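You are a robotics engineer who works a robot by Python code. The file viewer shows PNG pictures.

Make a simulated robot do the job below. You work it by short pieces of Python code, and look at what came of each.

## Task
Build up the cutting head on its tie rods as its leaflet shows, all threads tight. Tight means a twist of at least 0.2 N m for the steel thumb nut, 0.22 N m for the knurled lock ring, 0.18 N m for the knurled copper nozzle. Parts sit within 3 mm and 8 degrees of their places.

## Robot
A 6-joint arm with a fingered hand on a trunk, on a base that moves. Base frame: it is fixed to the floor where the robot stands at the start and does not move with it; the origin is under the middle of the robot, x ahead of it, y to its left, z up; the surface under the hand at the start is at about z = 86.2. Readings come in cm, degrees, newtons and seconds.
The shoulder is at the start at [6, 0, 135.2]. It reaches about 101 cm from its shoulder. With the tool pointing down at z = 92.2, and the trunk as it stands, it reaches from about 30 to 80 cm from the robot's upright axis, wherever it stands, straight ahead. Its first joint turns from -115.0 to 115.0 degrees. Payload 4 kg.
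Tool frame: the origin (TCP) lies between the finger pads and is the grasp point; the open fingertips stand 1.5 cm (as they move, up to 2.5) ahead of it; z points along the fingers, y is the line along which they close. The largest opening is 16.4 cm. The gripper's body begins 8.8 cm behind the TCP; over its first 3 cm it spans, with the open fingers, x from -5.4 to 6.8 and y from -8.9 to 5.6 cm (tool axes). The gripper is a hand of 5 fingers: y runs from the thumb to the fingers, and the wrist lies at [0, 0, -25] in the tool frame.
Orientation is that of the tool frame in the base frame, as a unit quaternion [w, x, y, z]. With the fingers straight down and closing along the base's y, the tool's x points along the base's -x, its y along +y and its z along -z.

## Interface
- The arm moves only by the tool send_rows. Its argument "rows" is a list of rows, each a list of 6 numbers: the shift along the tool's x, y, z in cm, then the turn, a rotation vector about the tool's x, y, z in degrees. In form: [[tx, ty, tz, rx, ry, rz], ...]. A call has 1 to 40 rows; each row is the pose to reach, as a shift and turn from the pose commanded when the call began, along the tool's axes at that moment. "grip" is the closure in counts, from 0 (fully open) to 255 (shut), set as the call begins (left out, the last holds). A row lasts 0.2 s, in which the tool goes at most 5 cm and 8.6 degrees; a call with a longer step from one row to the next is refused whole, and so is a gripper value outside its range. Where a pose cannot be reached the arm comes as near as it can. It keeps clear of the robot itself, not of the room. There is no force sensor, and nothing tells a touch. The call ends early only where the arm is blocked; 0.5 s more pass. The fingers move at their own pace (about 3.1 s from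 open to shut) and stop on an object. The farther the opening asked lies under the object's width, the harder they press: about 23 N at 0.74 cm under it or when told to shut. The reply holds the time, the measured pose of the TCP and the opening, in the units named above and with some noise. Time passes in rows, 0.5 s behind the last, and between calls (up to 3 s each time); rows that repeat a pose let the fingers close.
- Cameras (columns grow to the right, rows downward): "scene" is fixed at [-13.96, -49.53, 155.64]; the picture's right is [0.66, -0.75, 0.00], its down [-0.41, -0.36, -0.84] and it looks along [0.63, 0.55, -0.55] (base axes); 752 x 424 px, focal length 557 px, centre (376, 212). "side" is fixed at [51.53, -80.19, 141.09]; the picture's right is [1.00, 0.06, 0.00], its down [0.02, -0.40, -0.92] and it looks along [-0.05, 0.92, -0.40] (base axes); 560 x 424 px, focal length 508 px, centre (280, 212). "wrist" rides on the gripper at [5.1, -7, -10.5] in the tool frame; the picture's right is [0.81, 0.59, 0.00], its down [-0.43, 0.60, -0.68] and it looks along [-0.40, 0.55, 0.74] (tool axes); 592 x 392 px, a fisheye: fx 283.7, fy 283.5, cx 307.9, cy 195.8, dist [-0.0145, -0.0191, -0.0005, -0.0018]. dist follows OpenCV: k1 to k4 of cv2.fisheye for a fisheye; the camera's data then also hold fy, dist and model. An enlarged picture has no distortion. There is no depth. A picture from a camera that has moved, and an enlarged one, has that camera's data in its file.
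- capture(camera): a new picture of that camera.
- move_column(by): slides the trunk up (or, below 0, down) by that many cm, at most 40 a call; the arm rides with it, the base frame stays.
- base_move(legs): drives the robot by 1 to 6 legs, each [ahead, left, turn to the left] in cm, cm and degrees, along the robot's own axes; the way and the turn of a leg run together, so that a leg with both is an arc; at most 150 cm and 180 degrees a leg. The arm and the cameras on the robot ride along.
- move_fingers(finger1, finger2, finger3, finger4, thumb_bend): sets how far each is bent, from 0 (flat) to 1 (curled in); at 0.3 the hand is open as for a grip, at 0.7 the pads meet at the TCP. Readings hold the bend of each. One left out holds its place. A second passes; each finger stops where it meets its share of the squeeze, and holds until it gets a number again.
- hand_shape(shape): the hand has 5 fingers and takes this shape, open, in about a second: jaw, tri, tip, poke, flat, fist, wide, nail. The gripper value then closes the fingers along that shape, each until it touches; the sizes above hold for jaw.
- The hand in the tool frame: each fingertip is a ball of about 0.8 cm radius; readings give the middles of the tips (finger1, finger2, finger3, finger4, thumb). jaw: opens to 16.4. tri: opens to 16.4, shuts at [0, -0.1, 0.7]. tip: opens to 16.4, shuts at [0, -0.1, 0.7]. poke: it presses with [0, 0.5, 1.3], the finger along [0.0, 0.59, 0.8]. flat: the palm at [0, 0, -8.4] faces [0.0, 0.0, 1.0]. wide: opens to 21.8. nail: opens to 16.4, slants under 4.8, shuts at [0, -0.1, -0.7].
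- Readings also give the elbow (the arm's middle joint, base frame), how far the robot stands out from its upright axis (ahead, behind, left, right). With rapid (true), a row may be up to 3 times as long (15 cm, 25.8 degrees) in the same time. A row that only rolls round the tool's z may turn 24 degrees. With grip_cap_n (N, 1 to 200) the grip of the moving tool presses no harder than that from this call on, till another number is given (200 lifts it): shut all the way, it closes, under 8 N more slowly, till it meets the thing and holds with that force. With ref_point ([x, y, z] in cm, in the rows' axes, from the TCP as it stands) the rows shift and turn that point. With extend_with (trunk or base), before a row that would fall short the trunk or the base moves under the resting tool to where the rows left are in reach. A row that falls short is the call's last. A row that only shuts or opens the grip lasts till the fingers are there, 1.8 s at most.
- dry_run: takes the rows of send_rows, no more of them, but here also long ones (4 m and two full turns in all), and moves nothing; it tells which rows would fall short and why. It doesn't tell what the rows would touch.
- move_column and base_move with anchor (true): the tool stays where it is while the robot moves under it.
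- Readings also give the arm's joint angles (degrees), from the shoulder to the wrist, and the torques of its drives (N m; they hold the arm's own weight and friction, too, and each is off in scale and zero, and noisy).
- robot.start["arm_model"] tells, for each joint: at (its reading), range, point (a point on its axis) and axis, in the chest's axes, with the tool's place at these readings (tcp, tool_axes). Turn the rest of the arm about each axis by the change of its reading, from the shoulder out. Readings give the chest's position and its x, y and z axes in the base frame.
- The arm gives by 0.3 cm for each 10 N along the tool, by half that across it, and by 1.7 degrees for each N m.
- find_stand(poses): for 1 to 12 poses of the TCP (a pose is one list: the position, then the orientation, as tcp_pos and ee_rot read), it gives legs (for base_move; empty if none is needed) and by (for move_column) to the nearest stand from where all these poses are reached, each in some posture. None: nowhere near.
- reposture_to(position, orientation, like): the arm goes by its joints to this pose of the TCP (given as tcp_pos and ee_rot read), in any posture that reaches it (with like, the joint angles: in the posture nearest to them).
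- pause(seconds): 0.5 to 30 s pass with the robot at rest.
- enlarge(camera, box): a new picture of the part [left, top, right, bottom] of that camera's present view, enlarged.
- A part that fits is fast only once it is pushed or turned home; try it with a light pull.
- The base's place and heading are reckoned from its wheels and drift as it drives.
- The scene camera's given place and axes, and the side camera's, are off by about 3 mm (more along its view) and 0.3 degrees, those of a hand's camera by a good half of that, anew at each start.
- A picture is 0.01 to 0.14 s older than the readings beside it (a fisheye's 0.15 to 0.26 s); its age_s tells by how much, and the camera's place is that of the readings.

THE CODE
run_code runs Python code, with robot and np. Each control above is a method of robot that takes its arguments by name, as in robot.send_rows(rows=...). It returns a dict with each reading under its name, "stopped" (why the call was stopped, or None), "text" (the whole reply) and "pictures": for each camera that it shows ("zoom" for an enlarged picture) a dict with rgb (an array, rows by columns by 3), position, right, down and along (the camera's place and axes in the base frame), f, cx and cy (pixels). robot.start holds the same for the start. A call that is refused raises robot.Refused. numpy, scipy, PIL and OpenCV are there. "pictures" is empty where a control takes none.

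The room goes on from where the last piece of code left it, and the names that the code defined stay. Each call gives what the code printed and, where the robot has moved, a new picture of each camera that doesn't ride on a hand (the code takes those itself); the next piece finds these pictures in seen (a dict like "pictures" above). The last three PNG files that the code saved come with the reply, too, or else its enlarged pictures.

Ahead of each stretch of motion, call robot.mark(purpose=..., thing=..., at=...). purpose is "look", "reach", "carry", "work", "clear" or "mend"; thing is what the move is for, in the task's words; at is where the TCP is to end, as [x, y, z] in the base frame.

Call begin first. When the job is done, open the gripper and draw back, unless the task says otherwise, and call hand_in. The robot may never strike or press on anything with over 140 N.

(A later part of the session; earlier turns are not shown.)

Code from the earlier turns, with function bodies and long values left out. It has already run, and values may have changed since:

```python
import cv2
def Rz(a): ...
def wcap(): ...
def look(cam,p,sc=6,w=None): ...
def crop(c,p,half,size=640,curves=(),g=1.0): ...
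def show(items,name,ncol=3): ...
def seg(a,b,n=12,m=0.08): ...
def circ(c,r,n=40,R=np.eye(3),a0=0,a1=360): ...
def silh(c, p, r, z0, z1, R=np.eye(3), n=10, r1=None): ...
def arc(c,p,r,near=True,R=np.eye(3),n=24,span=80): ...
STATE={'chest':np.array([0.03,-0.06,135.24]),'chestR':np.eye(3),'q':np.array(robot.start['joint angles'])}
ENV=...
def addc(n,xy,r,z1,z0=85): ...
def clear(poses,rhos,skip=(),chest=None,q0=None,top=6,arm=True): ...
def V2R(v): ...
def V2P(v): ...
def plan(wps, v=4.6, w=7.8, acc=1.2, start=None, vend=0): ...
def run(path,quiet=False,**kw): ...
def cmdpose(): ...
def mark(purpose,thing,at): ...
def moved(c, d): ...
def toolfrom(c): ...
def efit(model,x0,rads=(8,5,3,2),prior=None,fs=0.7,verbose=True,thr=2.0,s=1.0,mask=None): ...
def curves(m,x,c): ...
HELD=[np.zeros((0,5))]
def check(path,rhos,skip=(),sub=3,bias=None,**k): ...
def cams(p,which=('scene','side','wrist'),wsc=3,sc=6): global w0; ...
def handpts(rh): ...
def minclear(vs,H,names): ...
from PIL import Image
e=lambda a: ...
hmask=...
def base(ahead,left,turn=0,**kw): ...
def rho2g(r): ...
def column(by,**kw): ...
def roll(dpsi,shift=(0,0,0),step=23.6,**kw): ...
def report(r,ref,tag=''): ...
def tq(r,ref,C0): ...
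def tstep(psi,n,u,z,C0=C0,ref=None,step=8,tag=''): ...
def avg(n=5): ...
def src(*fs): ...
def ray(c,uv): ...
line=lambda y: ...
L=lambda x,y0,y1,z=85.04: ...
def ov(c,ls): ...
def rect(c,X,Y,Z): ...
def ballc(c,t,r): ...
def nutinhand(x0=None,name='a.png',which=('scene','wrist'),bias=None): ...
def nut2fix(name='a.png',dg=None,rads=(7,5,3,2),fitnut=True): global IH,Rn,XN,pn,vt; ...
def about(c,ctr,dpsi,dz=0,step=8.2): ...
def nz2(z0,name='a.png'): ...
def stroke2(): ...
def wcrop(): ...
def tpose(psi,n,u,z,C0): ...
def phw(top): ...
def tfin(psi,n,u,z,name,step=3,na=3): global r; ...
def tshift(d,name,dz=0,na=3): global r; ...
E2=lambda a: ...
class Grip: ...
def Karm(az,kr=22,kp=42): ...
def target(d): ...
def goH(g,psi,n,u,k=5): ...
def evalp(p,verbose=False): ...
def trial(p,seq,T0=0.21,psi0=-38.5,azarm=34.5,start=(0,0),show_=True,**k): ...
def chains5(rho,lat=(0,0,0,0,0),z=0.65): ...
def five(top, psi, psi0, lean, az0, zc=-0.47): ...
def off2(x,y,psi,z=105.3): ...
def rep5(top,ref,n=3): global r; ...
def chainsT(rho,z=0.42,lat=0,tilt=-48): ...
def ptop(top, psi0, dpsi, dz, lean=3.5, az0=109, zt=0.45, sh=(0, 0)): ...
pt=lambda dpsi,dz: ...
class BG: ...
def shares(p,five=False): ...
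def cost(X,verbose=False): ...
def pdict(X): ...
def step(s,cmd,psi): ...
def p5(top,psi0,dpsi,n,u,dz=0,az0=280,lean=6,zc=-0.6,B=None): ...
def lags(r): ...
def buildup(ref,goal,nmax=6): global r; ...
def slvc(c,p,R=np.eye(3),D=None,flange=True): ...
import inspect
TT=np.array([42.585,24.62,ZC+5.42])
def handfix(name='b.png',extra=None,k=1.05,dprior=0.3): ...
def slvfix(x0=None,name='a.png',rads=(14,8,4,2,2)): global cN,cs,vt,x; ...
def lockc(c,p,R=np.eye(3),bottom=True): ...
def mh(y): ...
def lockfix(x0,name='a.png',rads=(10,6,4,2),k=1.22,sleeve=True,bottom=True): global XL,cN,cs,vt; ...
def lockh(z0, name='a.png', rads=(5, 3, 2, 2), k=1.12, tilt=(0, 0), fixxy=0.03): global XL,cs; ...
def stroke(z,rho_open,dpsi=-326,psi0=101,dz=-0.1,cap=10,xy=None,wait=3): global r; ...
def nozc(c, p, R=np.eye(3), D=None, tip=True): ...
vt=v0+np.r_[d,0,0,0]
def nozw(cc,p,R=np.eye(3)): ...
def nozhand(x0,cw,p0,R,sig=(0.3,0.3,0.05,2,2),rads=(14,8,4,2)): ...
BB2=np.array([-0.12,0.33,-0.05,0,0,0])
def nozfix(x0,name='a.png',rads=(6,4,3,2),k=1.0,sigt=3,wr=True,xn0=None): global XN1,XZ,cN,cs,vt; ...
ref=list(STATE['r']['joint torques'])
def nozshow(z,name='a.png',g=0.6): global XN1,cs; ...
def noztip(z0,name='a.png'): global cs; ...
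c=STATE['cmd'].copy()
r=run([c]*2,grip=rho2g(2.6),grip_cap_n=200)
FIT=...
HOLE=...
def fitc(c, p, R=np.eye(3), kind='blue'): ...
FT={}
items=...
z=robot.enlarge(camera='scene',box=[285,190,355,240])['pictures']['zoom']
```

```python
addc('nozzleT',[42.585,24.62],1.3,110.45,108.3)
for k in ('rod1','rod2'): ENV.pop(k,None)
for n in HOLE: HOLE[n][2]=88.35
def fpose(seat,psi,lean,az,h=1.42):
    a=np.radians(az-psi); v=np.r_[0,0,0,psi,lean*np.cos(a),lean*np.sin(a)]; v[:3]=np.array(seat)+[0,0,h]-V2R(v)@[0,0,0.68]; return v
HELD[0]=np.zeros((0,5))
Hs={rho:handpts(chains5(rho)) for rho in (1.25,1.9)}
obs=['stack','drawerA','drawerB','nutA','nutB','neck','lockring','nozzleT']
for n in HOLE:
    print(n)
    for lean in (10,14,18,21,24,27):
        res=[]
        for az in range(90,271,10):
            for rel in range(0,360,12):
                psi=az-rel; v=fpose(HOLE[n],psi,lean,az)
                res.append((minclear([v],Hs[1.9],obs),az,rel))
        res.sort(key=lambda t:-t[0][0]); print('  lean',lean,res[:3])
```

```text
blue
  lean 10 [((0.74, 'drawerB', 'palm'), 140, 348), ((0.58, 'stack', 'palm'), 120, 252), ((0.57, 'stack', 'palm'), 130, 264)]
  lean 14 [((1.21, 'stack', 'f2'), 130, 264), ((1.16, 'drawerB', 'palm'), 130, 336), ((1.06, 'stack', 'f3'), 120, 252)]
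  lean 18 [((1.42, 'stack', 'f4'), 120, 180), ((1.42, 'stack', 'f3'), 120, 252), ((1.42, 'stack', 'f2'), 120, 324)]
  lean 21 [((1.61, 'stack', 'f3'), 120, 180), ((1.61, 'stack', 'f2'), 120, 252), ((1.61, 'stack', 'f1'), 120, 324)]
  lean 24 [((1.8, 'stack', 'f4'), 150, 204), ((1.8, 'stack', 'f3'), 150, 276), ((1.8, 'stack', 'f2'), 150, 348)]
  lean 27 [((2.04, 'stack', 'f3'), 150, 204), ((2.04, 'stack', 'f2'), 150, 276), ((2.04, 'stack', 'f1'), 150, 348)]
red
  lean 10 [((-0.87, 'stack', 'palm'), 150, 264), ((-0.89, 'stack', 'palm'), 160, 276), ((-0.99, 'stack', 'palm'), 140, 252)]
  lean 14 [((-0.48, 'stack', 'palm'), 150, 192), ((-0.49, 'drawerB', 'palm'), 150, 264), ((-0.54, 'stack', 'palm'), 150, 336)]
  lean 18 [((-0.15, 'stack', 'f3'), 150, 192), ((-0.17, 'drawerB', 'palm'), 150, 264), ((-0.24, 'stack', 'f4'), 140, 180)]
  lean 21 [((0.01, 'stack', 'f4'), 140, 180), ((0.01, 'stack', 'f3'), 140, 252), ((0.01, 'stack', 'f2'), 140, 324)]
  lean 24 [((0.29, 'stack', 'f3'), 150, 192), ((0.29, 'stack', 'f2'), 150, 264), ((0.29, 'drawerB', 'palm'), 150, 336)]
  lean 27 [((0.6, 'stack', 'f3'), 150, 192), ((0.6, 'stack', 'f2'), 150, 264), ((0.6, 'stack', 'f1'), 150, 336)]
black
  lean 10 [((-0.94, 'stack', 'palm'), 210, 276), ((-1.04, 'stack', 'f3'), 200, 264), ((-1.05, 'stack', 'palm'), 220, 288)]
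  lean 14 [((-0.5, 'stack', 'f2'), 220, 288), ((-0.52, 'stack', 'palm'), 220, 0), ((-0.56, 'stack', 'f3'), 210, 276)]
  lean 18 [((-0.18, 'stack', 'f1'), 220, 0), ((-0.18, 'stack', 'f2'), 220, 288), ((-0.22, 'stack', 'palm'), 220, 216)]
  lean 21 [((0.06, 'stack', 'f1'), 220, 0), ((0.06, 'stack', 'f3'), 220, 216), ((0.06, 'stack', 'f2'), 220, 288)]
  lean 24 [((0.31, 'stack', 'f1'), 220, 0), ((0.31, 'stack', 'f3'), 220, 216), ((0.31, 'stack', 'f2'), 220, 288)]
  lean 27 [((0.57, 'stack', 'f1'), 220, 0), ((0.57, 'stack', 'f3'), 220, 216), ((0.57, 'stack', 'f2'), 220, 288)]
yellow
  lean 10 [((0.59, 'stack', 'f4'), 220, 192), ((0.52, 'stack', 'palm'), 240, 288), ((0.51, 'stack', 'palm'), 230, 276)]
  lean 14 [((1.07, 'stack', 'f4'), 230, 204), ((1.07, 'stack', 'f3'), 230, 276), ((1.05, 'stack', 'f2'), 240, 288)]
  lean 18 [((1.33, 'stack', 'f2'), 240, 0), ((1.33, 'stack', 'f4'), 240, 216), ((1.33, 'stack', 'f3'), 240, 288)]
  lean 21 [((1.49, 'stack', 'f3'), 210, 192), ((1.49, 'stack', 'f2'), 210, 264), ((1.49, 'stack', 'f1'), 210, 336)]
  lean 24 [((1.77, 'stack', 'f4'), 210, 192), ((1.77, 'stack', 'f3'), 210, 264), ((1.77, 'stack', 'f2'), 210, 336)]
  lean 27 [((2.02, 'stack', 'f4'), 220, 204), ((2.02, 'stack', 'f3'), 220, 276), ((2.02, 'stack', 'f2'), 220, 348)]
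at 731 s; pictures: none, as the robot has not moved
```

```python
for k in ('yellow','bluef','blackf','redf'): ENV.pop(k,None)
for n,p in FIT.items(): FIT[n]=np.r_[FT[n][:2],86.63]; addc('f_'+n,FT[n][:2],0.7,FT[n][2])
import io,contextlib
def qof(v,q0=None,chest=None):
    with contextlib.redirect_stdout(io.StringIO()): return clear([V2P(v)],chains5(1.25),tuple(ENV.keys())[1:],top=0,q0=q0,chest=chest)
def fenv(n,p):
    top=p[2]+(2.4 if n=='yellow' else 2.07); addc('f_'+n,p[:2],0.7,top)
def allclear(v,rho,skip): 
    H=Hs.setdefault(rho,handpts(chains5(rho))); out=[]
    for n in ENV:
        if n in skip: continue
        b=minclear([v],H,[n])
        if b[0]<1.0: out.append(b)
    return sorted(out)
CF={'red':[(-114,26,150),(-42,26,150)],'black':[(-73,26,217),(-1,26,217),(-145,26,217)],'blue':[(-108,14,130),(-108,17,135),(-36,15,130)],'yellow':[(-72,14,230),(0,14,230),(-144,14,230)]}
for n in ('red','black','blue','yellow'):
    for psi,lean,az in CF[n]:
        v=fpose(HOLE[n],psi,lean,az,1.45); print(n,psi,lean,az,'place q',qof(v).round(0),allclear(v,1.8,('f_'+n,)))
        for k in (-1,0,1):
            v=fpose(FIT[n],psi+60*k,lean,az+60*k,1.45); print('      pick',60*k,qof(v).round(0),allclear(v,2.0,('f_'+n,)))
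    fenv(n,HOLE[n])
for n in FIT: fenv(n,FIT[n])
```

```text
red -114 26 150 place q [-49.  39.   0. 125. -70.  27. 140.] [(-0.11, 'manifold', 'thumb'), (0.55, 'stack', 'f2'), (0.58, 'drawerB', 'palm'), (0.71, 'drawerA', 'f3')]
      pick -60 [ -9.  55.   0.  91. -38.  44. 124.] [(-0.18, 'holder', 'thumb')]
      pick 0 [ -5.  46.   0. 113. -94.  14. 120.] [(-0.18, 'holder', 'thumb')]
      pick 60 [   9.   47.    0.  112.   88.   16. -130.] [(-0.18, 'holder', 'thumb'), (0.07, 'f_black', 'f4')]
red -42 26 150 place q [-49.  39.   0. 125. -70.  27.  68.] [(-0.11, 'manifold', 'f1'), (0.55, 'stack', 'f3'), (0.71, 'drawerA', 'f4'), (0.8, 'drawerB', 'f4')]
      pick -60 [ -9.  55.   0.  91. -38.  44.  52.] [(-0.18, 'holder', 'f1')]
      pick 0 [ -5.  46.   0. 113. -94.  14.  48.] [(-0.18, 'holder', 'f1')]
      pick 60 [  9.  47.   0. 112.  88.  16. 158.] [(-0.18, 'holder', 'f1'), (0.07, 'f_black', 'thumb')]
black -73 26 217 place q [-17.  34.   0. 144. -22. -25.  21.] [(-0.06, 'manifold', 'thumb'), (0.23, 'stack', 'f2'), (0.65, 'drawerA', 'f2'), (0.65, 'drawerB', 'palm')]
      pick -60 [   3.   46.    0.  114. -119.   10.  157.] [(-0.14, 'holder', 'thumb')]
      pick 0 [  16.   48.    0.  108.   71.   22. -100.] [(-0.4, 'f_blue', 'f4'), (-0.14, 'holder', 'thumb')]
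      pick 60 [  17.   59.    0.   84.   30.   53. -116.] [(-0.82, 'f_blue', 'thumb'), (-0.14, 'holder', 'thumb')]
black -1 26 217 place q [-17.  34.   0. 145. 158.  25. 129.] [(-0.06, 'manifold', 'f1'), (0.23, 'stack', 'f3'), (0.65, 'drawerA', 'f3'), (0.89, 'drawerB', 'palm')]
      pick -60 [   3.   46.    0.  114. -118.   10.   85.] [(-0.14, 'holder', 'f1')]
      pick 0 [ 16.  48.   0. 108.  71.  22. 188.] [(-0.4, 'f_blue', 'thumb'), (-0.14, 'holder', 'f1')]
      pick 60 [ 17.  59.   0.  84.  30.  53. 172.] [(-0.82, 'f_blue', 'f1'), (-0.14, 'holder', 'f1')]
black -145 26 217 place q [-17.  34.   0. 145. -22. -25.  93.] [(-0.06, 'manifold', 'f4'), (0.23, 'stack', 'f1'), (0.65, 'drawerA', 'f1')]
      pick -60 [   3.   46.    0.  114. -119.   10.  229.] [(-0.14, 'holder', 'f4')]
      pick 0 [ 16.  48.   0. 108.  71.  22. -28.] [(-0.4, 'f_blue', 'f3'), (-0.14, 'holder', 'f4')]
      pick 60 [ 17.  59.   0.  84.  30.  53. -44.] [(-0.82, 'f_blue', 'f4'), (-0.14, 'holder', 'f4')]
blue -108 14 130 place q [-45.  41.   0. 116. -31.  28.  91.] [(-0.04, 'stack', 'f3'), (0.31, 'manifold', 'thumb'), (0.54, 'f_red', 'f3'), (0.69, 'drawerB', 'palm')]
      pick -60 [  6.  55.   0.  89. -20.  42.  88.] [(0.28, 'holder', 'thumb')]
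      pick 0 [  7.  49.   0. 102. -27.  21.  35.] [(0.28, 'holder', 'thumb')]
      pick 60 [ 14.  48.   0. 104.  21.  16. -76.] [(0.28, 'holder', 'thumb'), (0.67, 'f_yellow', 'f4')]
blue -108 17 135 place q [-47.  41.   0. 117. -38.  28. 100.] [(0.21, 'manifold', 'thumb'), (0.29, 'stack', 'f3'), (0.56, 'f_red', 'f3')]
      pick -60 [  4.  55.   0.  89. -25.  42.  94.] [(0.17, 'holder', 'thumb')]
      pick 0 [  7.  48.   0. 105. -37.  17.  46.] [(0.17, 'holder', 'thumb')]
      pick 60 [ 16.  48.   0. 106.  36.  15. -92.] [(0.17, 'holder', 'thumb'), (0.55, 'f_yellow', 'f4')]
blue -36 15 130 place q [-46.  41.   0. 116. -32.  29.  21.] [(0.05, 'stack', 'f4'), (0.28, 'manifold', 'f1'), (0.55, 'f_red', 'f4')]
      pick -60 [  5.  55.   0.  89. -22.  42.  18.] [(0.25, 'holder', 'f1')]
      pick 0 [  7.  49.   0. 103. -30.  20. -33.] [(0.25, 'holder', 'f1')]
      pick 60 [ 14.  48.   0. 105.  25.  15. 208.] [(0.25, 'holder', 'f1'), (0.66, 'f_yellow', 'thumb')]
yellow -72 14 230 place q [ -12.   32.    0.  139.  101.    9. -106.] [(-0.07, 'stack', 'f2'), (0.31, 'manifold', 'thumb'), (0.44, 'drawerB', 'palm'), (0.52, 'f_black', 'f2')]
      pick -60 [ 17.  49.   0. 103.   7.  15.  18.] [(0.28, 'holder', 'thumb')]
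      pick 0 [ 22.  52.   0.  94.  26.  32. -62.] [(0.28, 'holder', 'thumb')]
      pick 60 [ 21.  59.   0.  79.  14.  51. 252.] [(0.28, 'holder', 'thumb')]
yellow 0 14 230 place q [-12.  32.   0. 139. 101.   9. 182.] [(-0.54, 'stack', 'palm'), (0.31, 'manifold', 'f1'), (0.52, 'f_black', 'f3'), (0.54, 'nutA', 'palm')]
      pick -60 [ 17.  49.   0. 103.   7.  15. -54.] [(0.28, 'holder', 'f1')]
      pick 0 [ 22.  52.   0.  94.  26.  32. 226.] [(0.28, 'holder', 'f1')]
      pick 60 [ 21.  59.   0.  79.  14.  51. 180.] [(0.28, 'holder', 'f1')]
yellow -144 14 230 place q [-12.  32.   0. 139. 101.   9. -34.] [(-0.07, 'stack', 'f1'), (0.31, 'manifold', 'f4'), (0.52, 'f_black', 'f1'), (0.93, 'drawerB', 'cam')]
      pick -60 [ 17.  49.   0. 103.   7.  15.  90.] [(0.28, 'holder', 'f4')]
      pick 0 [22. 52.  0. 94. 26. 32. 10.] [(0.28, 'holder', 'f4')]
      pick 60 [ 21.  59.   0.  79.  14.  51. -36.] [(0.28, 'holder', 'f4')]
at 731 s; pictures: none, as the robot has not moved
```

```python
print(STATE['chest'],[ (j['range']) for j in robot.start['arm_model']['joints']] if isinstance(robot.start['arm_model'],dict) and 'joints' in robot.start['arm_model'] else robot.start['arm_model'])
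PL={'red':(-114,26,150),'black':(-73,26,217),'blue':(-108,19,138),'yellow':(-72,19,222)}
KP={'red':0,'black':-60,'blue':0,'yellow':-60}
q00=np.array([-10,45,0,100,0,35,0.])
for back,down,left in [(0,0,0),(0,15,0),(0,25,0),(10,0,0),(10,15,0),(10,25,0),(16,15,0),(16,25,0)]:
    ch=STATE['chest']+[-back,left,-down]; print('back',back,'down',down,'left',left)
    for n,(psi,lean,az) in PL.items():
        print('    ',n,qof(fpose(HOLE[n],psi,lean,az,1.55),q00,ch).round(0),'pick',qof(fpose(FIT[n],psi+KP[n],lean,az+KP[n],1.55),q00,ch).round(0))
```

```text
[ -4.3    5.11 126.07] {'at': [42.48, 14.34, 0.0, 118.45, -0.02, 47.21, -132.47], 'range': [[-112.0, 112.0], [-18.0, 155.0], [0.0, 0.0], [2.0, 147.0], [-164.0, 164.0], [-81.0, 81.0], [-172.0, 172.0]], 'point': [[5.9, 0.02, -9.96], [5.9, 0.02, 0.04], [7.82, -1.75, 10.29], [15.1, -8.42, 33.26], [24.05, -16.62, 27.34], [38.94, -30.25, 8.67], [38.95, -30.25, 1.67]], 'axis': [[0.0008, -0.0002, -1.0], [0.6754, 0.7375, 0.0004], [0.0, 0.0, 0.0], [0.6754, 0.7375, 0.0004], [0.5417, -0.4957, -0.6789], [0.6752, 0.7376, 0.0002], [0.0006, -0.0003, -1.0]], 'slides': [False, False, False, False, False, False, False], 'tcp': [38.96, -30.26, -16.33], 'tool_axes': [[-1.0, 0.0, -0.0006], [0.0, 1.0, -0.0003], [0.0006, -0.0003, -1.0]]}
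back 0 down 0 left 0
     red [-49.  39.   0. 125. -70.  27. 140.] pick [ -5.  46.   0. 113. -94.  14. 120.]
     black [ -17.   34.    0.  145.  158.   24. -158.] pick [   3.   46.    0.  114. -118.   10.  157.]
     blue [-48.  41.   0. 118. -43.  29. 105.] pick [  7.  47.   0. 106. -47.  15.  55.]
     yellow [ -11.   32.    0.  142.  137.   14. -143.] pick [ 16.  47.   0. 107.  -4.   7.  30.]
back 0 down 15 left 0
     red [-49.  16.   0. 129. -44.  38. 109.] pick [ -5.  26.   0. 117. -44.  21.  68.]
     black [-17.   1.   0. 149.  62.  10. -60.] pick [  3.  25.   0. 119. -36.  15.  74.]
     blue [-48.  20.   0. 120. -28.  43.  88.] pick [  7.  28.   0. 110. -24.  28.  31.]
     yellow [-11.   2.   0. 146.  32.  19. -36.] pick [ 16.  28.   0. 111.  -1.  22.  27.]
back 0 down 25 left 0
     red [-49.   4.   0. 126. -34.  50.  95.] pick [ -5.  15.   0. 115. -28.  31.  51.]
     black [-17. -15.   0. 145.  20.  27. -17.] pick [  3.  14.   0. 117. -20.  26.  56.]
     blue [-48.  10.   0. 117. -23.  56.  80.] pick [  7.  19.   0. 108. -17.  39.  23.]
     yellow [-11. -13.   0. 141.  17.  36. -19.] pick [ 16.  18.   0. 108.  -1.  35.  27.]
back 10 down 0 left 0
     red [-40.  44.   0. 112. -62.  28. 121.] pick [ -4.  55.   0.  92. -54.  18.  77.]
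     black [ -12.   38.    0.  129.  135.   15. -139.] pick [  2.  54.   0.  94. -51.  11.  89.]
     blue [-40.  47.   0. 104. -37.  32.  90.] pick [  6.  57.   0.  85. -27.  25.  35.]
     yellow [ -9.  37.   0. 126.  86.  10. -94.] pick [13. 57.  0. 86. -4. 19. 33.]
back 10 down 15 left 0
     red [-40.  24.   0. 116. -42.  38.  97.] pick [ -4.  37.   0.  97. -32.  27.  54.]
     black [-12.  13.   0. 133.  48.  14. -50.] pick [  2.  37.   0.  98. -24.  22.  61.]
     blue [-40.  29.   0. 106. -27.  45.  77.] pick [  6.  41.   0.  88. -19.  37.  26.]
     yellow [ -9.  15.   0. 129.  28.  23. -34.] pick [13. 40.  0. 89. -3. 31. 31.]
back 10 down 25 left 0
     red [-40.  14.   0. 113. -33.  48.  85.] pick [ -4.  29.   0.  95. -24.  37.  44.]
     black [-12.   1.   0. 130.  24.  28. -24.] pick [  2.  27.   0.  96. -16.  33.  53.]
     blue [-40.  20.   0. 103. -23.  56.  71.] pick [  6.  33.   0.  86. -15.  47.  21.]
     yellow [ -9.   3.   0. 125.  17.  37. -22.] pick [13. 32.  0. 87. -2. 42. 30.]
back 16 down 15 left 0
     red [-35.  30.   0. 106. -39.  39.  90.] pick [ -3.  46.   0.  82. -26.  33.  47.]
     black [-11.  20.   0. 122.  40.  18. -43.] pick [  2.  44.   0.  84. -19.  28.  56.]
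     blue [-36.  35.   0.  96. -25.  48.  71.] pick [  5.  50.   0.  72. -16.  43.  23.]
     yellow [ -7.  22.   0. 118.  24.  27. -31.] pick [12. 49.  0. 74. -3. 38. 32.]
back 16 down 25 left 0
     red [-35.  21.   0. 104. -32.  49.  80.] pick [ -3.  38.   0.  80. -21.  42.  41.]
     black [-11.   9.   0. 120.  23.  30. -25.] pick [  2.  36.   0.  82. -15.  38.  50.]
     blue [-36.  27.   0.  93. -22.  58.  65.] pick [  5.  43.   0.  69. -14.  53.  20.]
     yellow [ -7.  12.   0. 114.  17.  39. -22.] pick [12. 42.  0. 71. -2. 48. 31.]
at 731 s; pictures: none, as the robot has not moved
```

```python
PL={'red':(-114,25,150),'black':(-73,25,217),'blue':(-108,19,138),'yellow':(-72,19,222)}
BH=np.array([-0.08,0.25,0,0,0,0])
gp=fpose(FIT['red'],*PL['red'],h=1.62)-BH; ax=-V2R(gp)[:,2]
hv=gp+np.r_[ax*3.0,0,0,0]; hi=hv+[0,0,22+1.5,0,0,0]; print(gp,hv,hi)
c=STATE['cmd'].copy()
path=plan([(c+[0,0,5.0,0,0,0],2.0,1.5),hi])
check(path,chains5(2.3),top=5,bias=BB2); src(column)
print(qof(hi,q00,STATE['chest']+[-10,0,0]),qof(hv,q00,STATE['chest']+[-10,0,-22]))
```

```text
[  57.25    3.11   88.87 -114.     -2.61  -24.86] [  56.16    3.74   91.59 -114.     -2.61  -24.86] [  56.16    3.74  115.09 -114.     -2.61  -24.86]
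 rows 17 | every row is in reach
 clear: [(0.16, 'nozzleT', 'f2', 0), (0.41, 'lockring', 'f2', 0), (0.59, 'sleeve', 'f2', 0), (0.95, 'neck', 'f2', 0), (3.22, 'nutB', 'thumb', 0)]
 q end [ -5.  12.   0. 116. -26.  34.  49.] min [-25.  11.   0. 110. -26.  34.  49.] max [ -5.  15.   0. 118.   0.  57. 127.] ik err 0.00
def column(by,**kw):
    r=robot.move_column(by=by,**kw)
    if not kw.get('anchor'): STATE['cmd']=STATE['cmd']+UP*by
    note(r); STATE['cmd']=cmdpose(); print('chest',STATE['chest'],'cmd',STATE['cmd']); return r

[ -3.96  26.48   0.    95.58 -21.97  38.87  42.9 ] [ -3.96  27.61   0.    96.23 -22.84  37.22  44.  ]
at 731 s; pictures: scene, side
```

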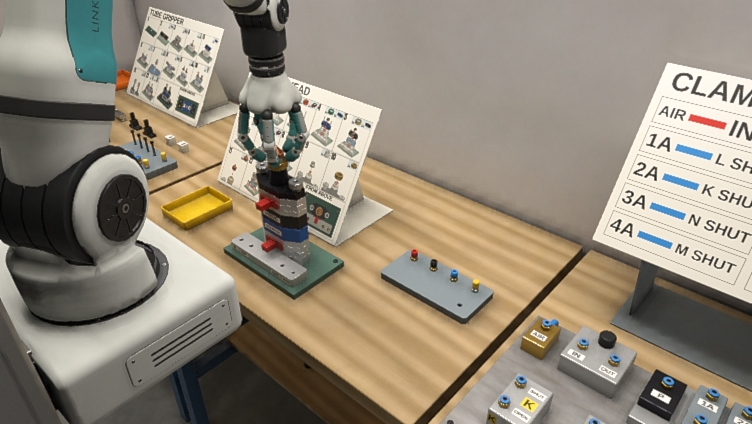

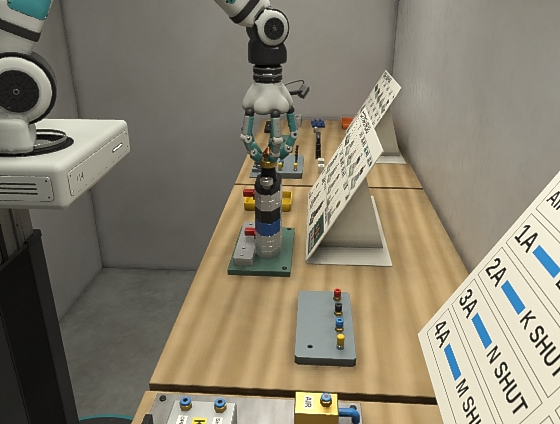

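```python
mark('reach','red push-in fitting',[57.2,3.3,88.9])
r=run(path,grip=rho2g(2.6))
base(-10,0,anchor=True)
column(-22)
print(hv-STATE['cmd'])
w=wcap(); Image.fromarray(cv2.resize(w['rgb'],(1184,784),interpolation=cv2.INTER_CUBIC)).save('a.png')
cs=cams(TT,which=('scene','side')); show([crop(c,TT-[0,0,0.5],3.2,700,g=0.7) for c in cs],'b.png')
```

```text
t 734.8 stopped None | meas [  56.2     3.69  115.08 -113.92   -3.05  -25.03] off [ 0.04 -0.05 -0.01  0.08 -0.43 -0.17] | w 3.67 bend [0.61, 0.61, 0.61, 0.61, 0.61]
   q [-5.2, 12.3, 0.0, 115.8, -26.5, 33.8, 49.0] tq [-0.63, -15.98, 0.35, -5.67, -0.28, -0.33, 0.01]
t 737.4 stopped None | meas [  56.03    3.83  115.13 -114.09   -2.76  -25.06] off [-0.13  0.09  0.04 -0.09 -0.14 -0.19] | w 3.67 bend [0.61, 0.61, 0.61, 0.61, 0.61]
   q [-4.1, 26.3, 0.0, 95.9, -22.3, 38.8, 43.4] tq [-0.04, -20.52, 0.34, -6.35, -0.17, -0.38, -0.02]
base [-14.29, 4.92, 0.4] cmd [  56.03    3.79  115.1  -114.01   -2.57  -24.98]
t 740.7 stopped None | meas [  56.08    3.87   93.15 -113.92   -2.53  -25.09] off [ 0.05  0.08  0.05  0.09  0.04 -0.11] | w 3.67 bend [0.61, 0.61, 0.61, 0.61, 0.61]
   q [-4.1, 26.2, 0.0, 96.0, -22.3, 38.8, 43.4] tq [-0.16, -20.43, 0.29, -5.56, -0.19, -0.43, 0.01]
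chest [-14.24   5.02 104.23] cmd [  56.03    3.79   93.1  -114.01   -2.57  -24.98]
[ 0.13 -0.05 -1.52  0.01 -0.04  0.12]
at 741 s; pictures: scene, side, a.png, b.png
```

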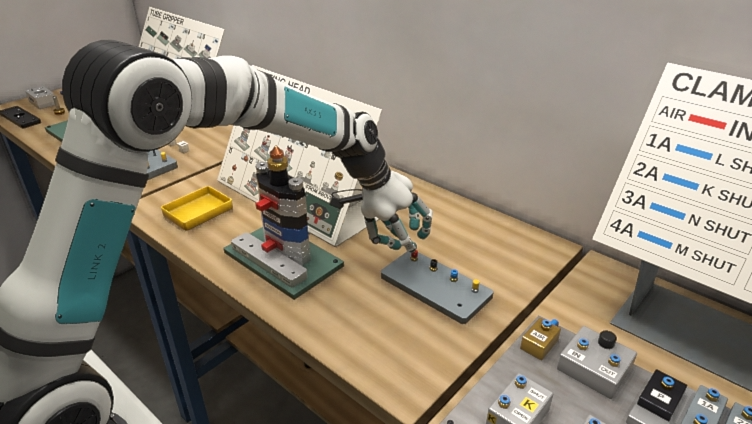

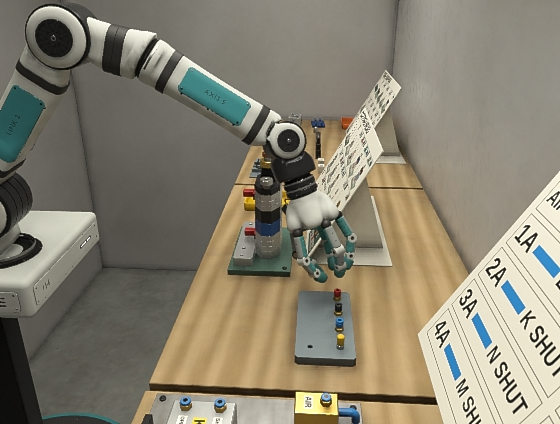

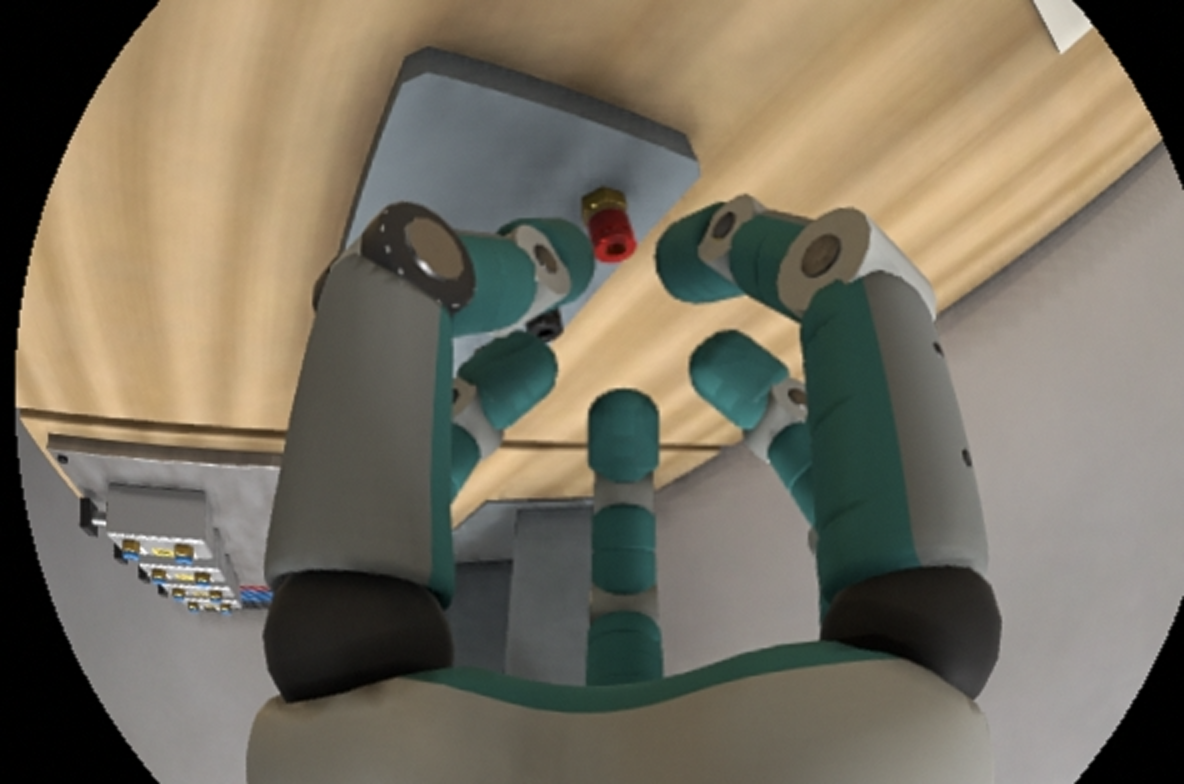

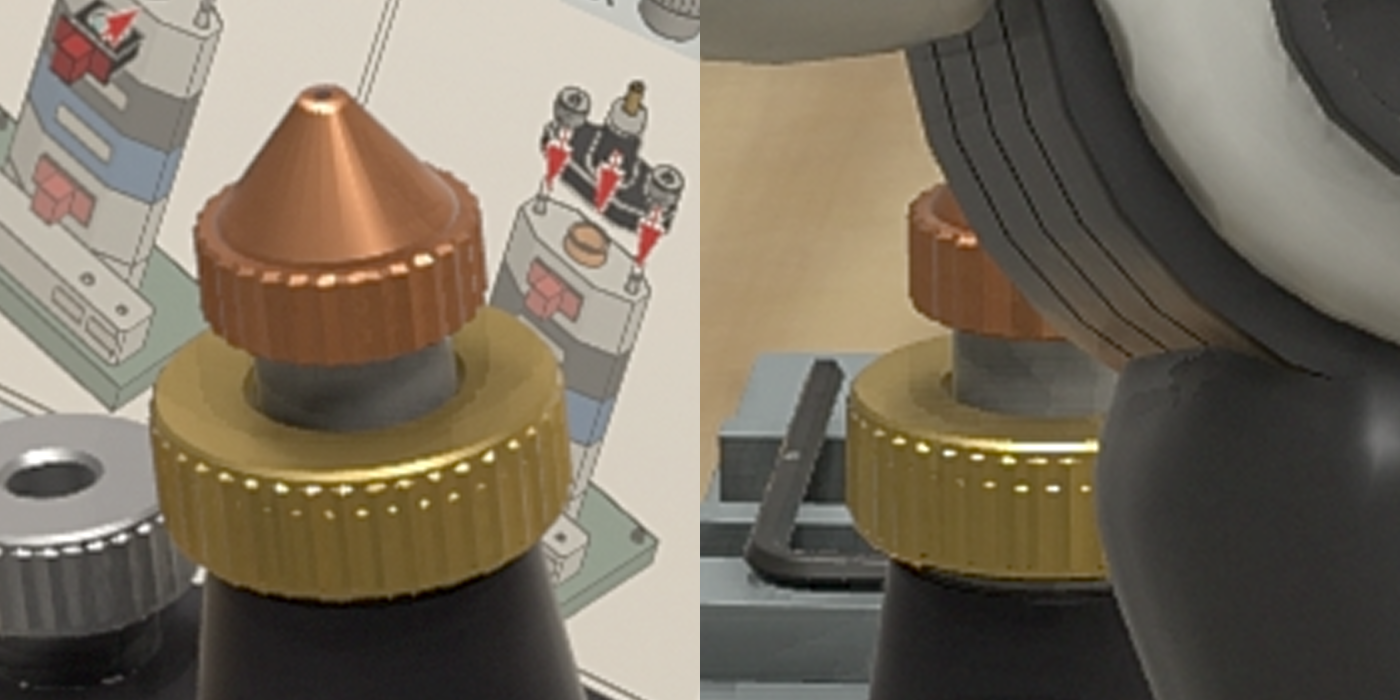

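```python
def hexc(p,R,z,r=0.81,a0=0,n=6):
    V_=[np.asarray(p)+R@[r*np.cos(np.radians(a0+60*k)),r*np.sin(np.radians(a0+60*k)),z] for k in range(7)]; return [seg(V_[k]*0.85+V_[k+1]*0.15,V_[k]*0.15+V_[k+1]*0.85,n) for k in range(6)]
def hexnear(c,p,R,z,a0=0):
    return [s for k,s in enumerate(hexc(p,R,z,a0=a0)) if (R@e(a0+60*k+30))@(c['position']-s.mean(0))/np.linalg.norm(c['position']-s.mean(0))>0.2]
def pickfix(n,name='a.png',d0=None,zs=0.06):
    global vt
    p=FT[n]; w=wcap(); v0=toolfrom(w); cw=look('wrist',p-[0,0,1],sc=5,w=w)
    d0=np.r_[STATE['meas'][:3]+(BH[:3] if d0 is None else d0)-v0[:3]]
    def m(d):
        cc=moved(cw,np.r_[d,0,0,0]); return [(cc,cv) for cv in fitc(cc,p,kind=n)+([arc(cc,np.r_[p[:2],86.64],0.65,True)] if n=='yellow' else hexnear(cc,p,np.eye(3),86.64-p[2],a0=-0.5))]
    d=efit(m,d0,rads=(40,24,14,8,4,2),mask=hmask(v0+np.r_[d0,0,0,0],1.0),prior=lambda d:[(d[2]-d0[2])/zs]); vt=v0+np.r_[d,0,0,0]; print('true',vt,'true-meas',vt[:3]-STATE['meas'][:3],'true-cmd',vt[:3]-STATE['cmd'][:3])
    p0,R=V2P(vt); Tw=np.array(STATE['r']['fingertips'])@R.T+p0; cs=cams(p+[0,0,1.2],which=('scene','side'))
    show([crop(c,(p+p0)/2,4.5,640,g=0.8,curves=[ballc(c,t,0.8) for t in Tw]) for c in cs]+[crop(moved(cw,np.r_[d,0,0,0]),p-[0,0,1],2.2,640,g=0.8,curves=curves(m,d,cw))],name); return vt
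vt=pickfix('red')
```

```text
fit: n 97 of 128 med 0.58 in1px 0.66
true [  55.83    4.2    93.36 -114.08   -2.63  -25.08] true-meas [-0.25  0.33  0.21] true-cmd [-0.2   0.41  0.26]
at 741 s; pictures: a.png
```

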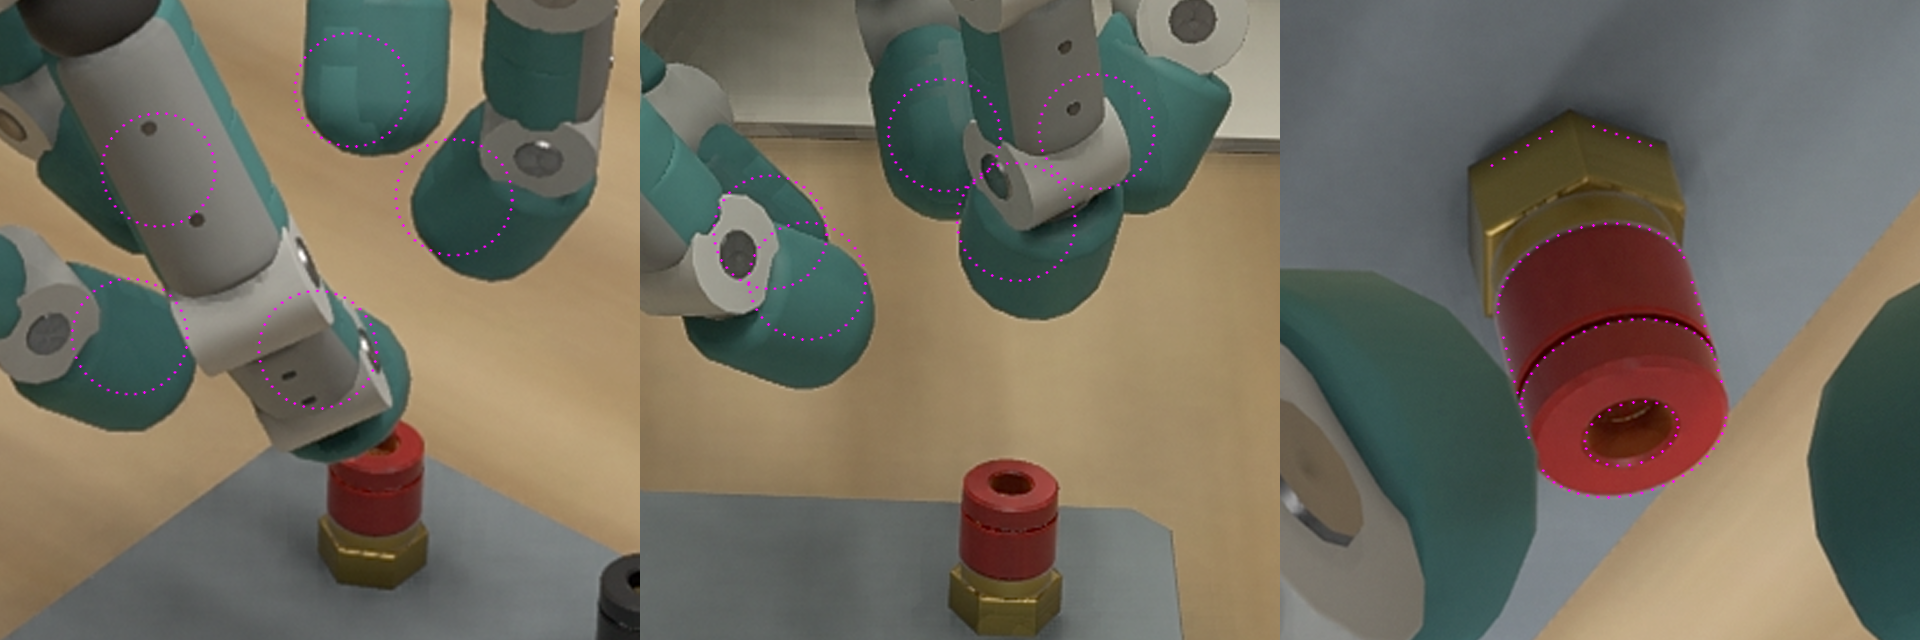

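```python
def platec(x,n=24,z=0):
    cx,cy,cz,yaw,hx,hy,ch=x; Rr=Rz(yaw); V_=[(hx,-hy+ch),(hx,hy-ch),(hx-ch,hy),(-hx+ch,hy),(-hx,hy-ch),(-hx,-hy+ch),(-hx+ch,-hy),(hx-ch,-hy)]
    V_=[np.array([cx,cy,cz+z])+Rr@[a,b,0] for a,b in V_]
    return [seg(V_[k]*0.97+V_[(k+1)%8]*0.03,V_[k]*0.03+V_[(k+1)%8]*0.97,n if k%2==0 else 4) for k in range(8)]
cs=[look('scene',np.array([54.85,-4.25,86.6]),sc=4),look('side',np.array([54.85,-4.25,86.6]),sc=4)]
def m(x): return [(c,cv) for c in cs for cv in platec(x)]
fm=np.array([np.r_[FT[n]-[0,0,z],0.9] for n in FT for z in (0.3,1,1.6)])
HP=efit(m,[54.85,-4.25,86.63,-0.5,4.8,10.15,0.6],rads=(8,5,3,2),mask=np.vstack([hmask(vt,1.3),fm])); print(HP.round(3))
it=[crop(c,np.r_[HP[:3]],11.5,800,curves=curves(m,HP,c)) for c in cs]
cs=[look('scene',np.array([37.7,24.7,88.3]),sc=5),look('side',np.array([37.7,24.7,88.3]),sc=6)]
def m(x):
    P=platec(x); return [(cs[0],cv) for cv in P[2:]+[P[0][:5],P[0][-4:]]]+[(cs[1],cv) for cv in [P[4],P[5],P[6],P[7],P[0][:5],P[2][10:]]]
MP=efit(m,[37.7,24.7,88.35,-0.5,2.1,9.6,0.35],rads=(8,5,3,2)); print(MP.round(3))
it+=[crop(c,np.r_[MP[:3]],9,800,curves=curves(m,MP,c)) for c in cs]
show(it,'a.png',ncol=2)
```

```text
fit: n 206 of 224 med 0.22 in1px 1.00
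[54.84 -4.   86.58 -0.45  4.98 10.    0.49]
  fit: n 168 of 168 med 0.24 in1px 1.00
[37.66 24.7  88.32 -0.44  2.09  9.51  0.4 ]
at 741 s; pictures: a.png
```

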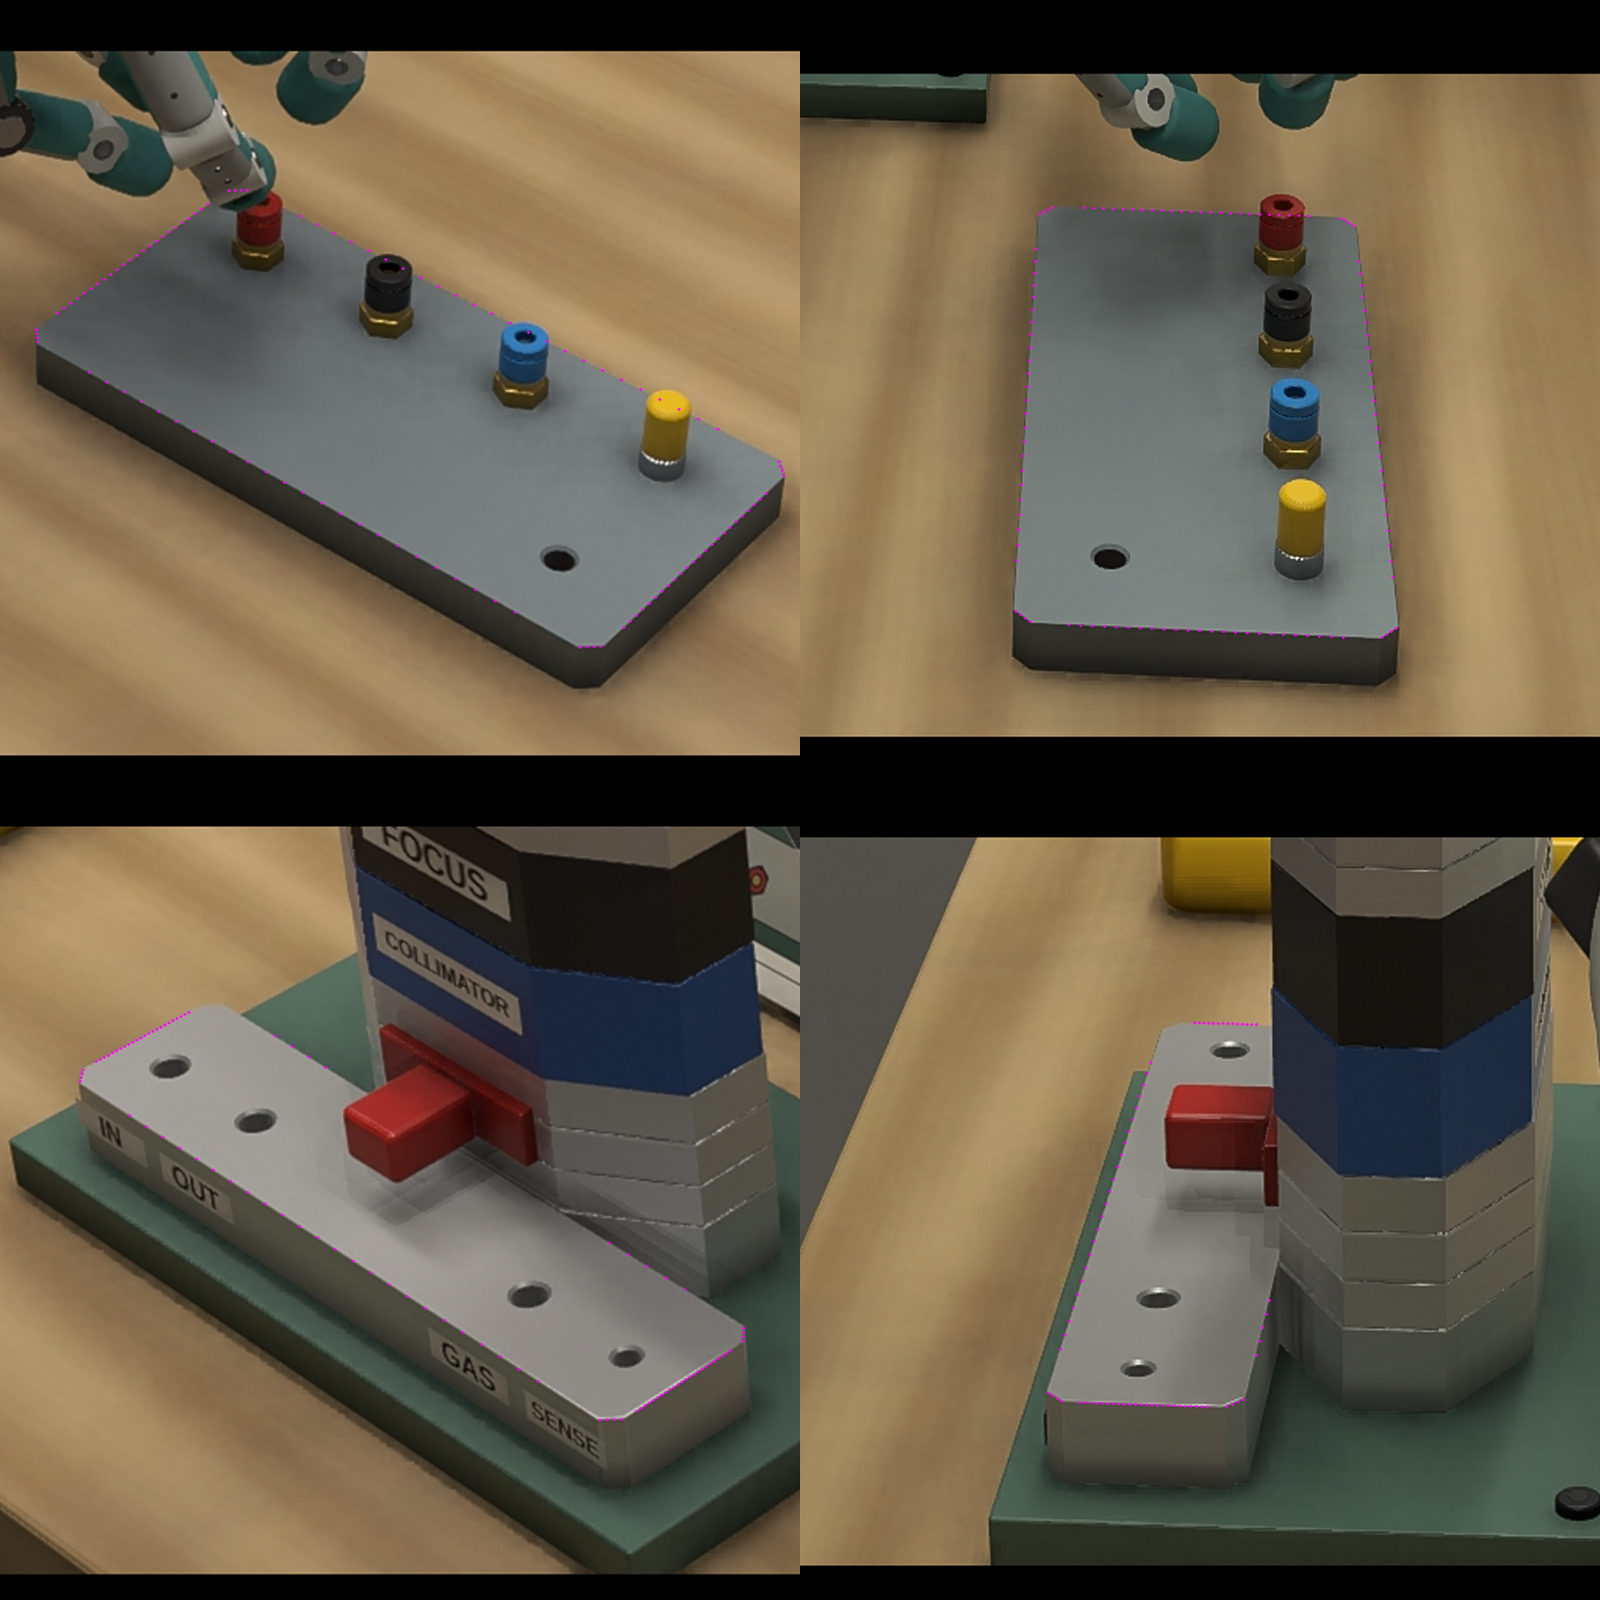

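```python
for n in FIT: FIT[n][2]=86.6
LEFT=['red','black','blue','yellow']
def pickfix(n,name='a.png',d0=None,rads=(16,10,6,4,2)):
    global vt
    p=FT[n]; w=wcap(); v0=toolfrom(w); cw=look('wrist',p-[0,0,1],sc=5,w=w); cp=look('wrist',np.array([55.5,p[1],86.6]),sc=2,w=w)
    d0=np.r_[STATE['meas'][:3]+(BH[:3] if d0 is None else d0)-v0[:3],0,0,0]
    def m(d):
        cc=moved(cw,d); c2=moved(cp,d)
        return [(cc,cv) for cv in fitc(cc,p,kind=n)+([arc(cc,np.r_[p[:2],86.62],0.65,True)] if n=='yellow' else [])]+[(c2,cv) for cv in platec(HP,n=50)]
    fm=np.array([np.r_[FT[k]-[0,0,z],0.9] for k in LEFT if k!=n for z in (0.3,1,1.6)]).reshape(-1,4)
    d=efit(m,d0,rads=rads,mask=np.vstack([hmask(v0+d0,1.15),fm]),prior=lambda d:np.r_[(d[:3]-d0[:3])/0.3,d[3:]/0.15]); vt=toolfrom(moved(w,d)); print('true',vt,'turn',d[3:].round(2),'true-meas',vt[:3]-STATE['meas'][:3],'true-cmd',vt[:3]-STATE['cmd'][:3])
    p0,R=V2P(vt); Tw=np.array(STATE['r']['fingertips'])@R.T+p0; cs=cams(p+[0,0,1.2],which=('scene','side'))
    show([crop(c,(p+p0)/2,4.5,600,g=0.8,curves=[ballc(c,t,0.8) for t in Tw]) for c in cs]+[crop(moved(cw,d),p-[0,0,1],2.2,600,g=0.8,curves=curves(m,d,cw)),crop(moved(cp,d),np.array([55.5,p[1],86.6]),8,600,g=0.8,curves=curves(m,d,cp))],name,ncol=2); return vt
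vt=pickfix('red',d0=np.array([-0.15,0.15,0]))
```

```text
fit: n 165 of 332 med 0.41 in1px 0.81
true [  55.99    4.02   93.22 -113.89   -2.68  -24.88] turn [0.03 0.21 0.17] true-meas [-0.09  0.15  0.07] true-cmd [-0.04  0.23  0.11]
at 741 s; pictures: a.png
```

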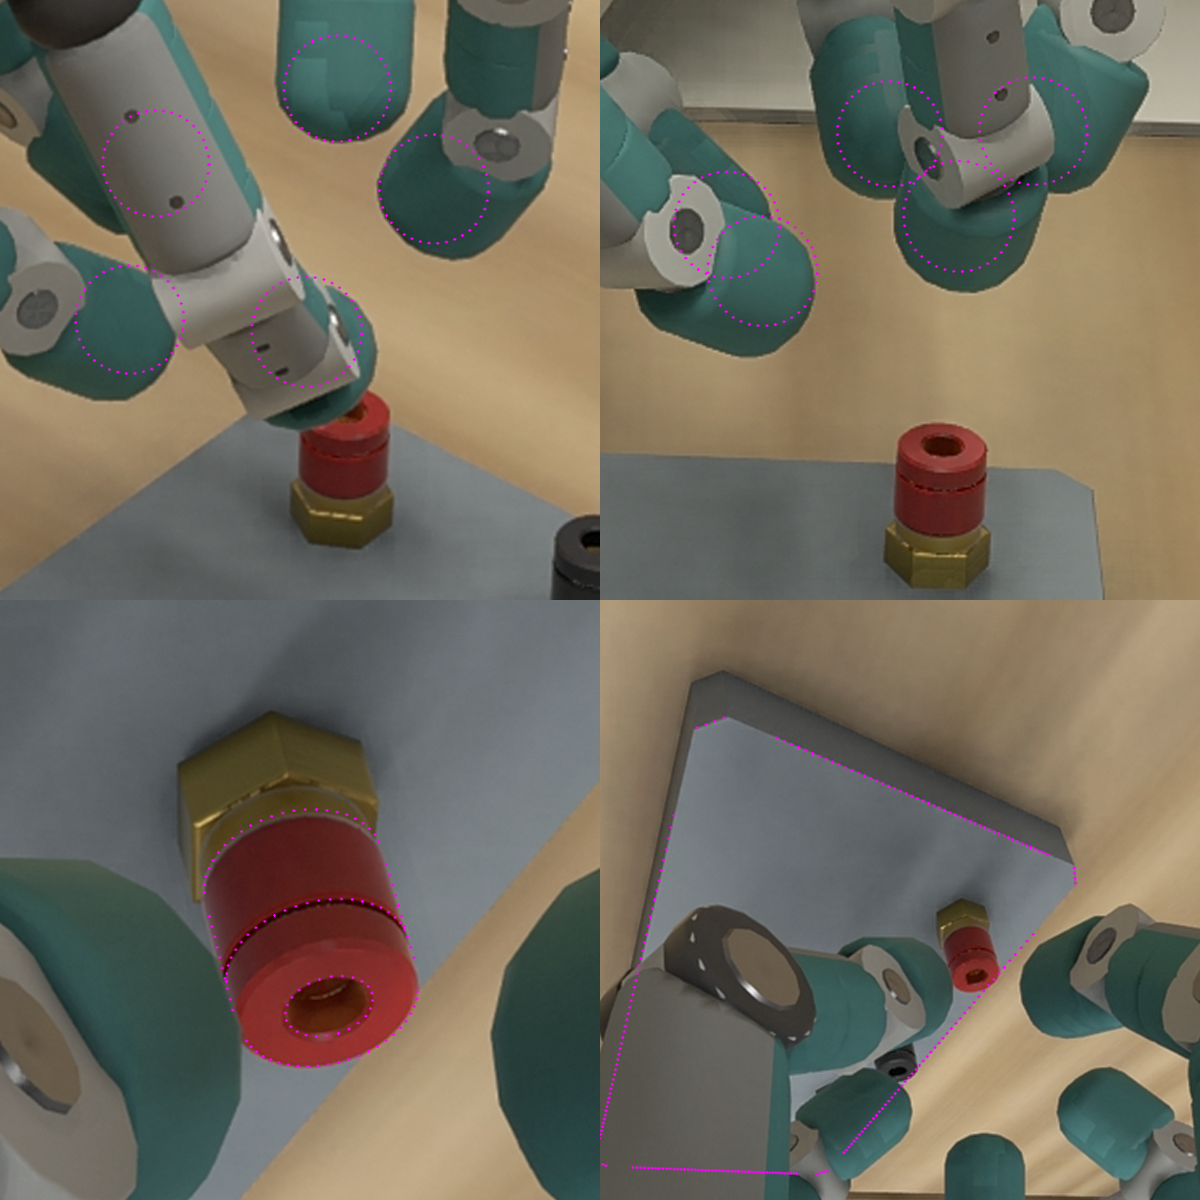

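```python
BH=np.array([-0.04,0.22,0.07,0,0,0]); ref=list(STATE['r']['joint torques'])
g1=fpose(FIT['red'],*PL['red'],h=1.92)-BH; g=fpose(FIT['red'],*PL['red'],h=1.68)-BH
r=run(plan([(g1+np.r_[ax*0.5+[0,0,1.0],0,0,0],0.8,1.3),(g1,0,0.7)],acc=0.6),grip=rho2g(1.95)); report(r,ref)
cs=cams(FT['red'],which=('scene','side'))
show([crop(c,FT['red']-[0,0,0.6],3.0,640,g=0.8,curves=fitc(c,FT['red'])) for c in cs]+[(cv2.resize(wcrop()[0],(640,640)),None)],'a.png')
```

```text
t 742.3 stopped None | meas [  57.14    3.19   88.95 -114.09   -2.66  -25.12] off [-0.07  0.05 -0.12 -0.09 -0.04 -0.25] | w 2.3 bend [0.65, 0.65, 0.64, 0.65, 0.64]
   q [-3.3, 31.0, 0.0, 95.1, -24.0, 35.0, 45.0] tq [-0.63, -22.14, 0.24, -5.8, -0.21, -0.42, 0.02]
 742.3 None psi -114 tq7 0.02 Mz 0.01 F u 0.1 n -1.5 up 2.3 off [-0.07  0.05 -0.12] 
     rho [1.95 1.84 2.06 1.9  1.95] z [0.59 0.55 0.62 0.63 0.58] lag [-1. -1. -1. -3.  1.]
at 742 s; pictures: scene, side, a.png
```

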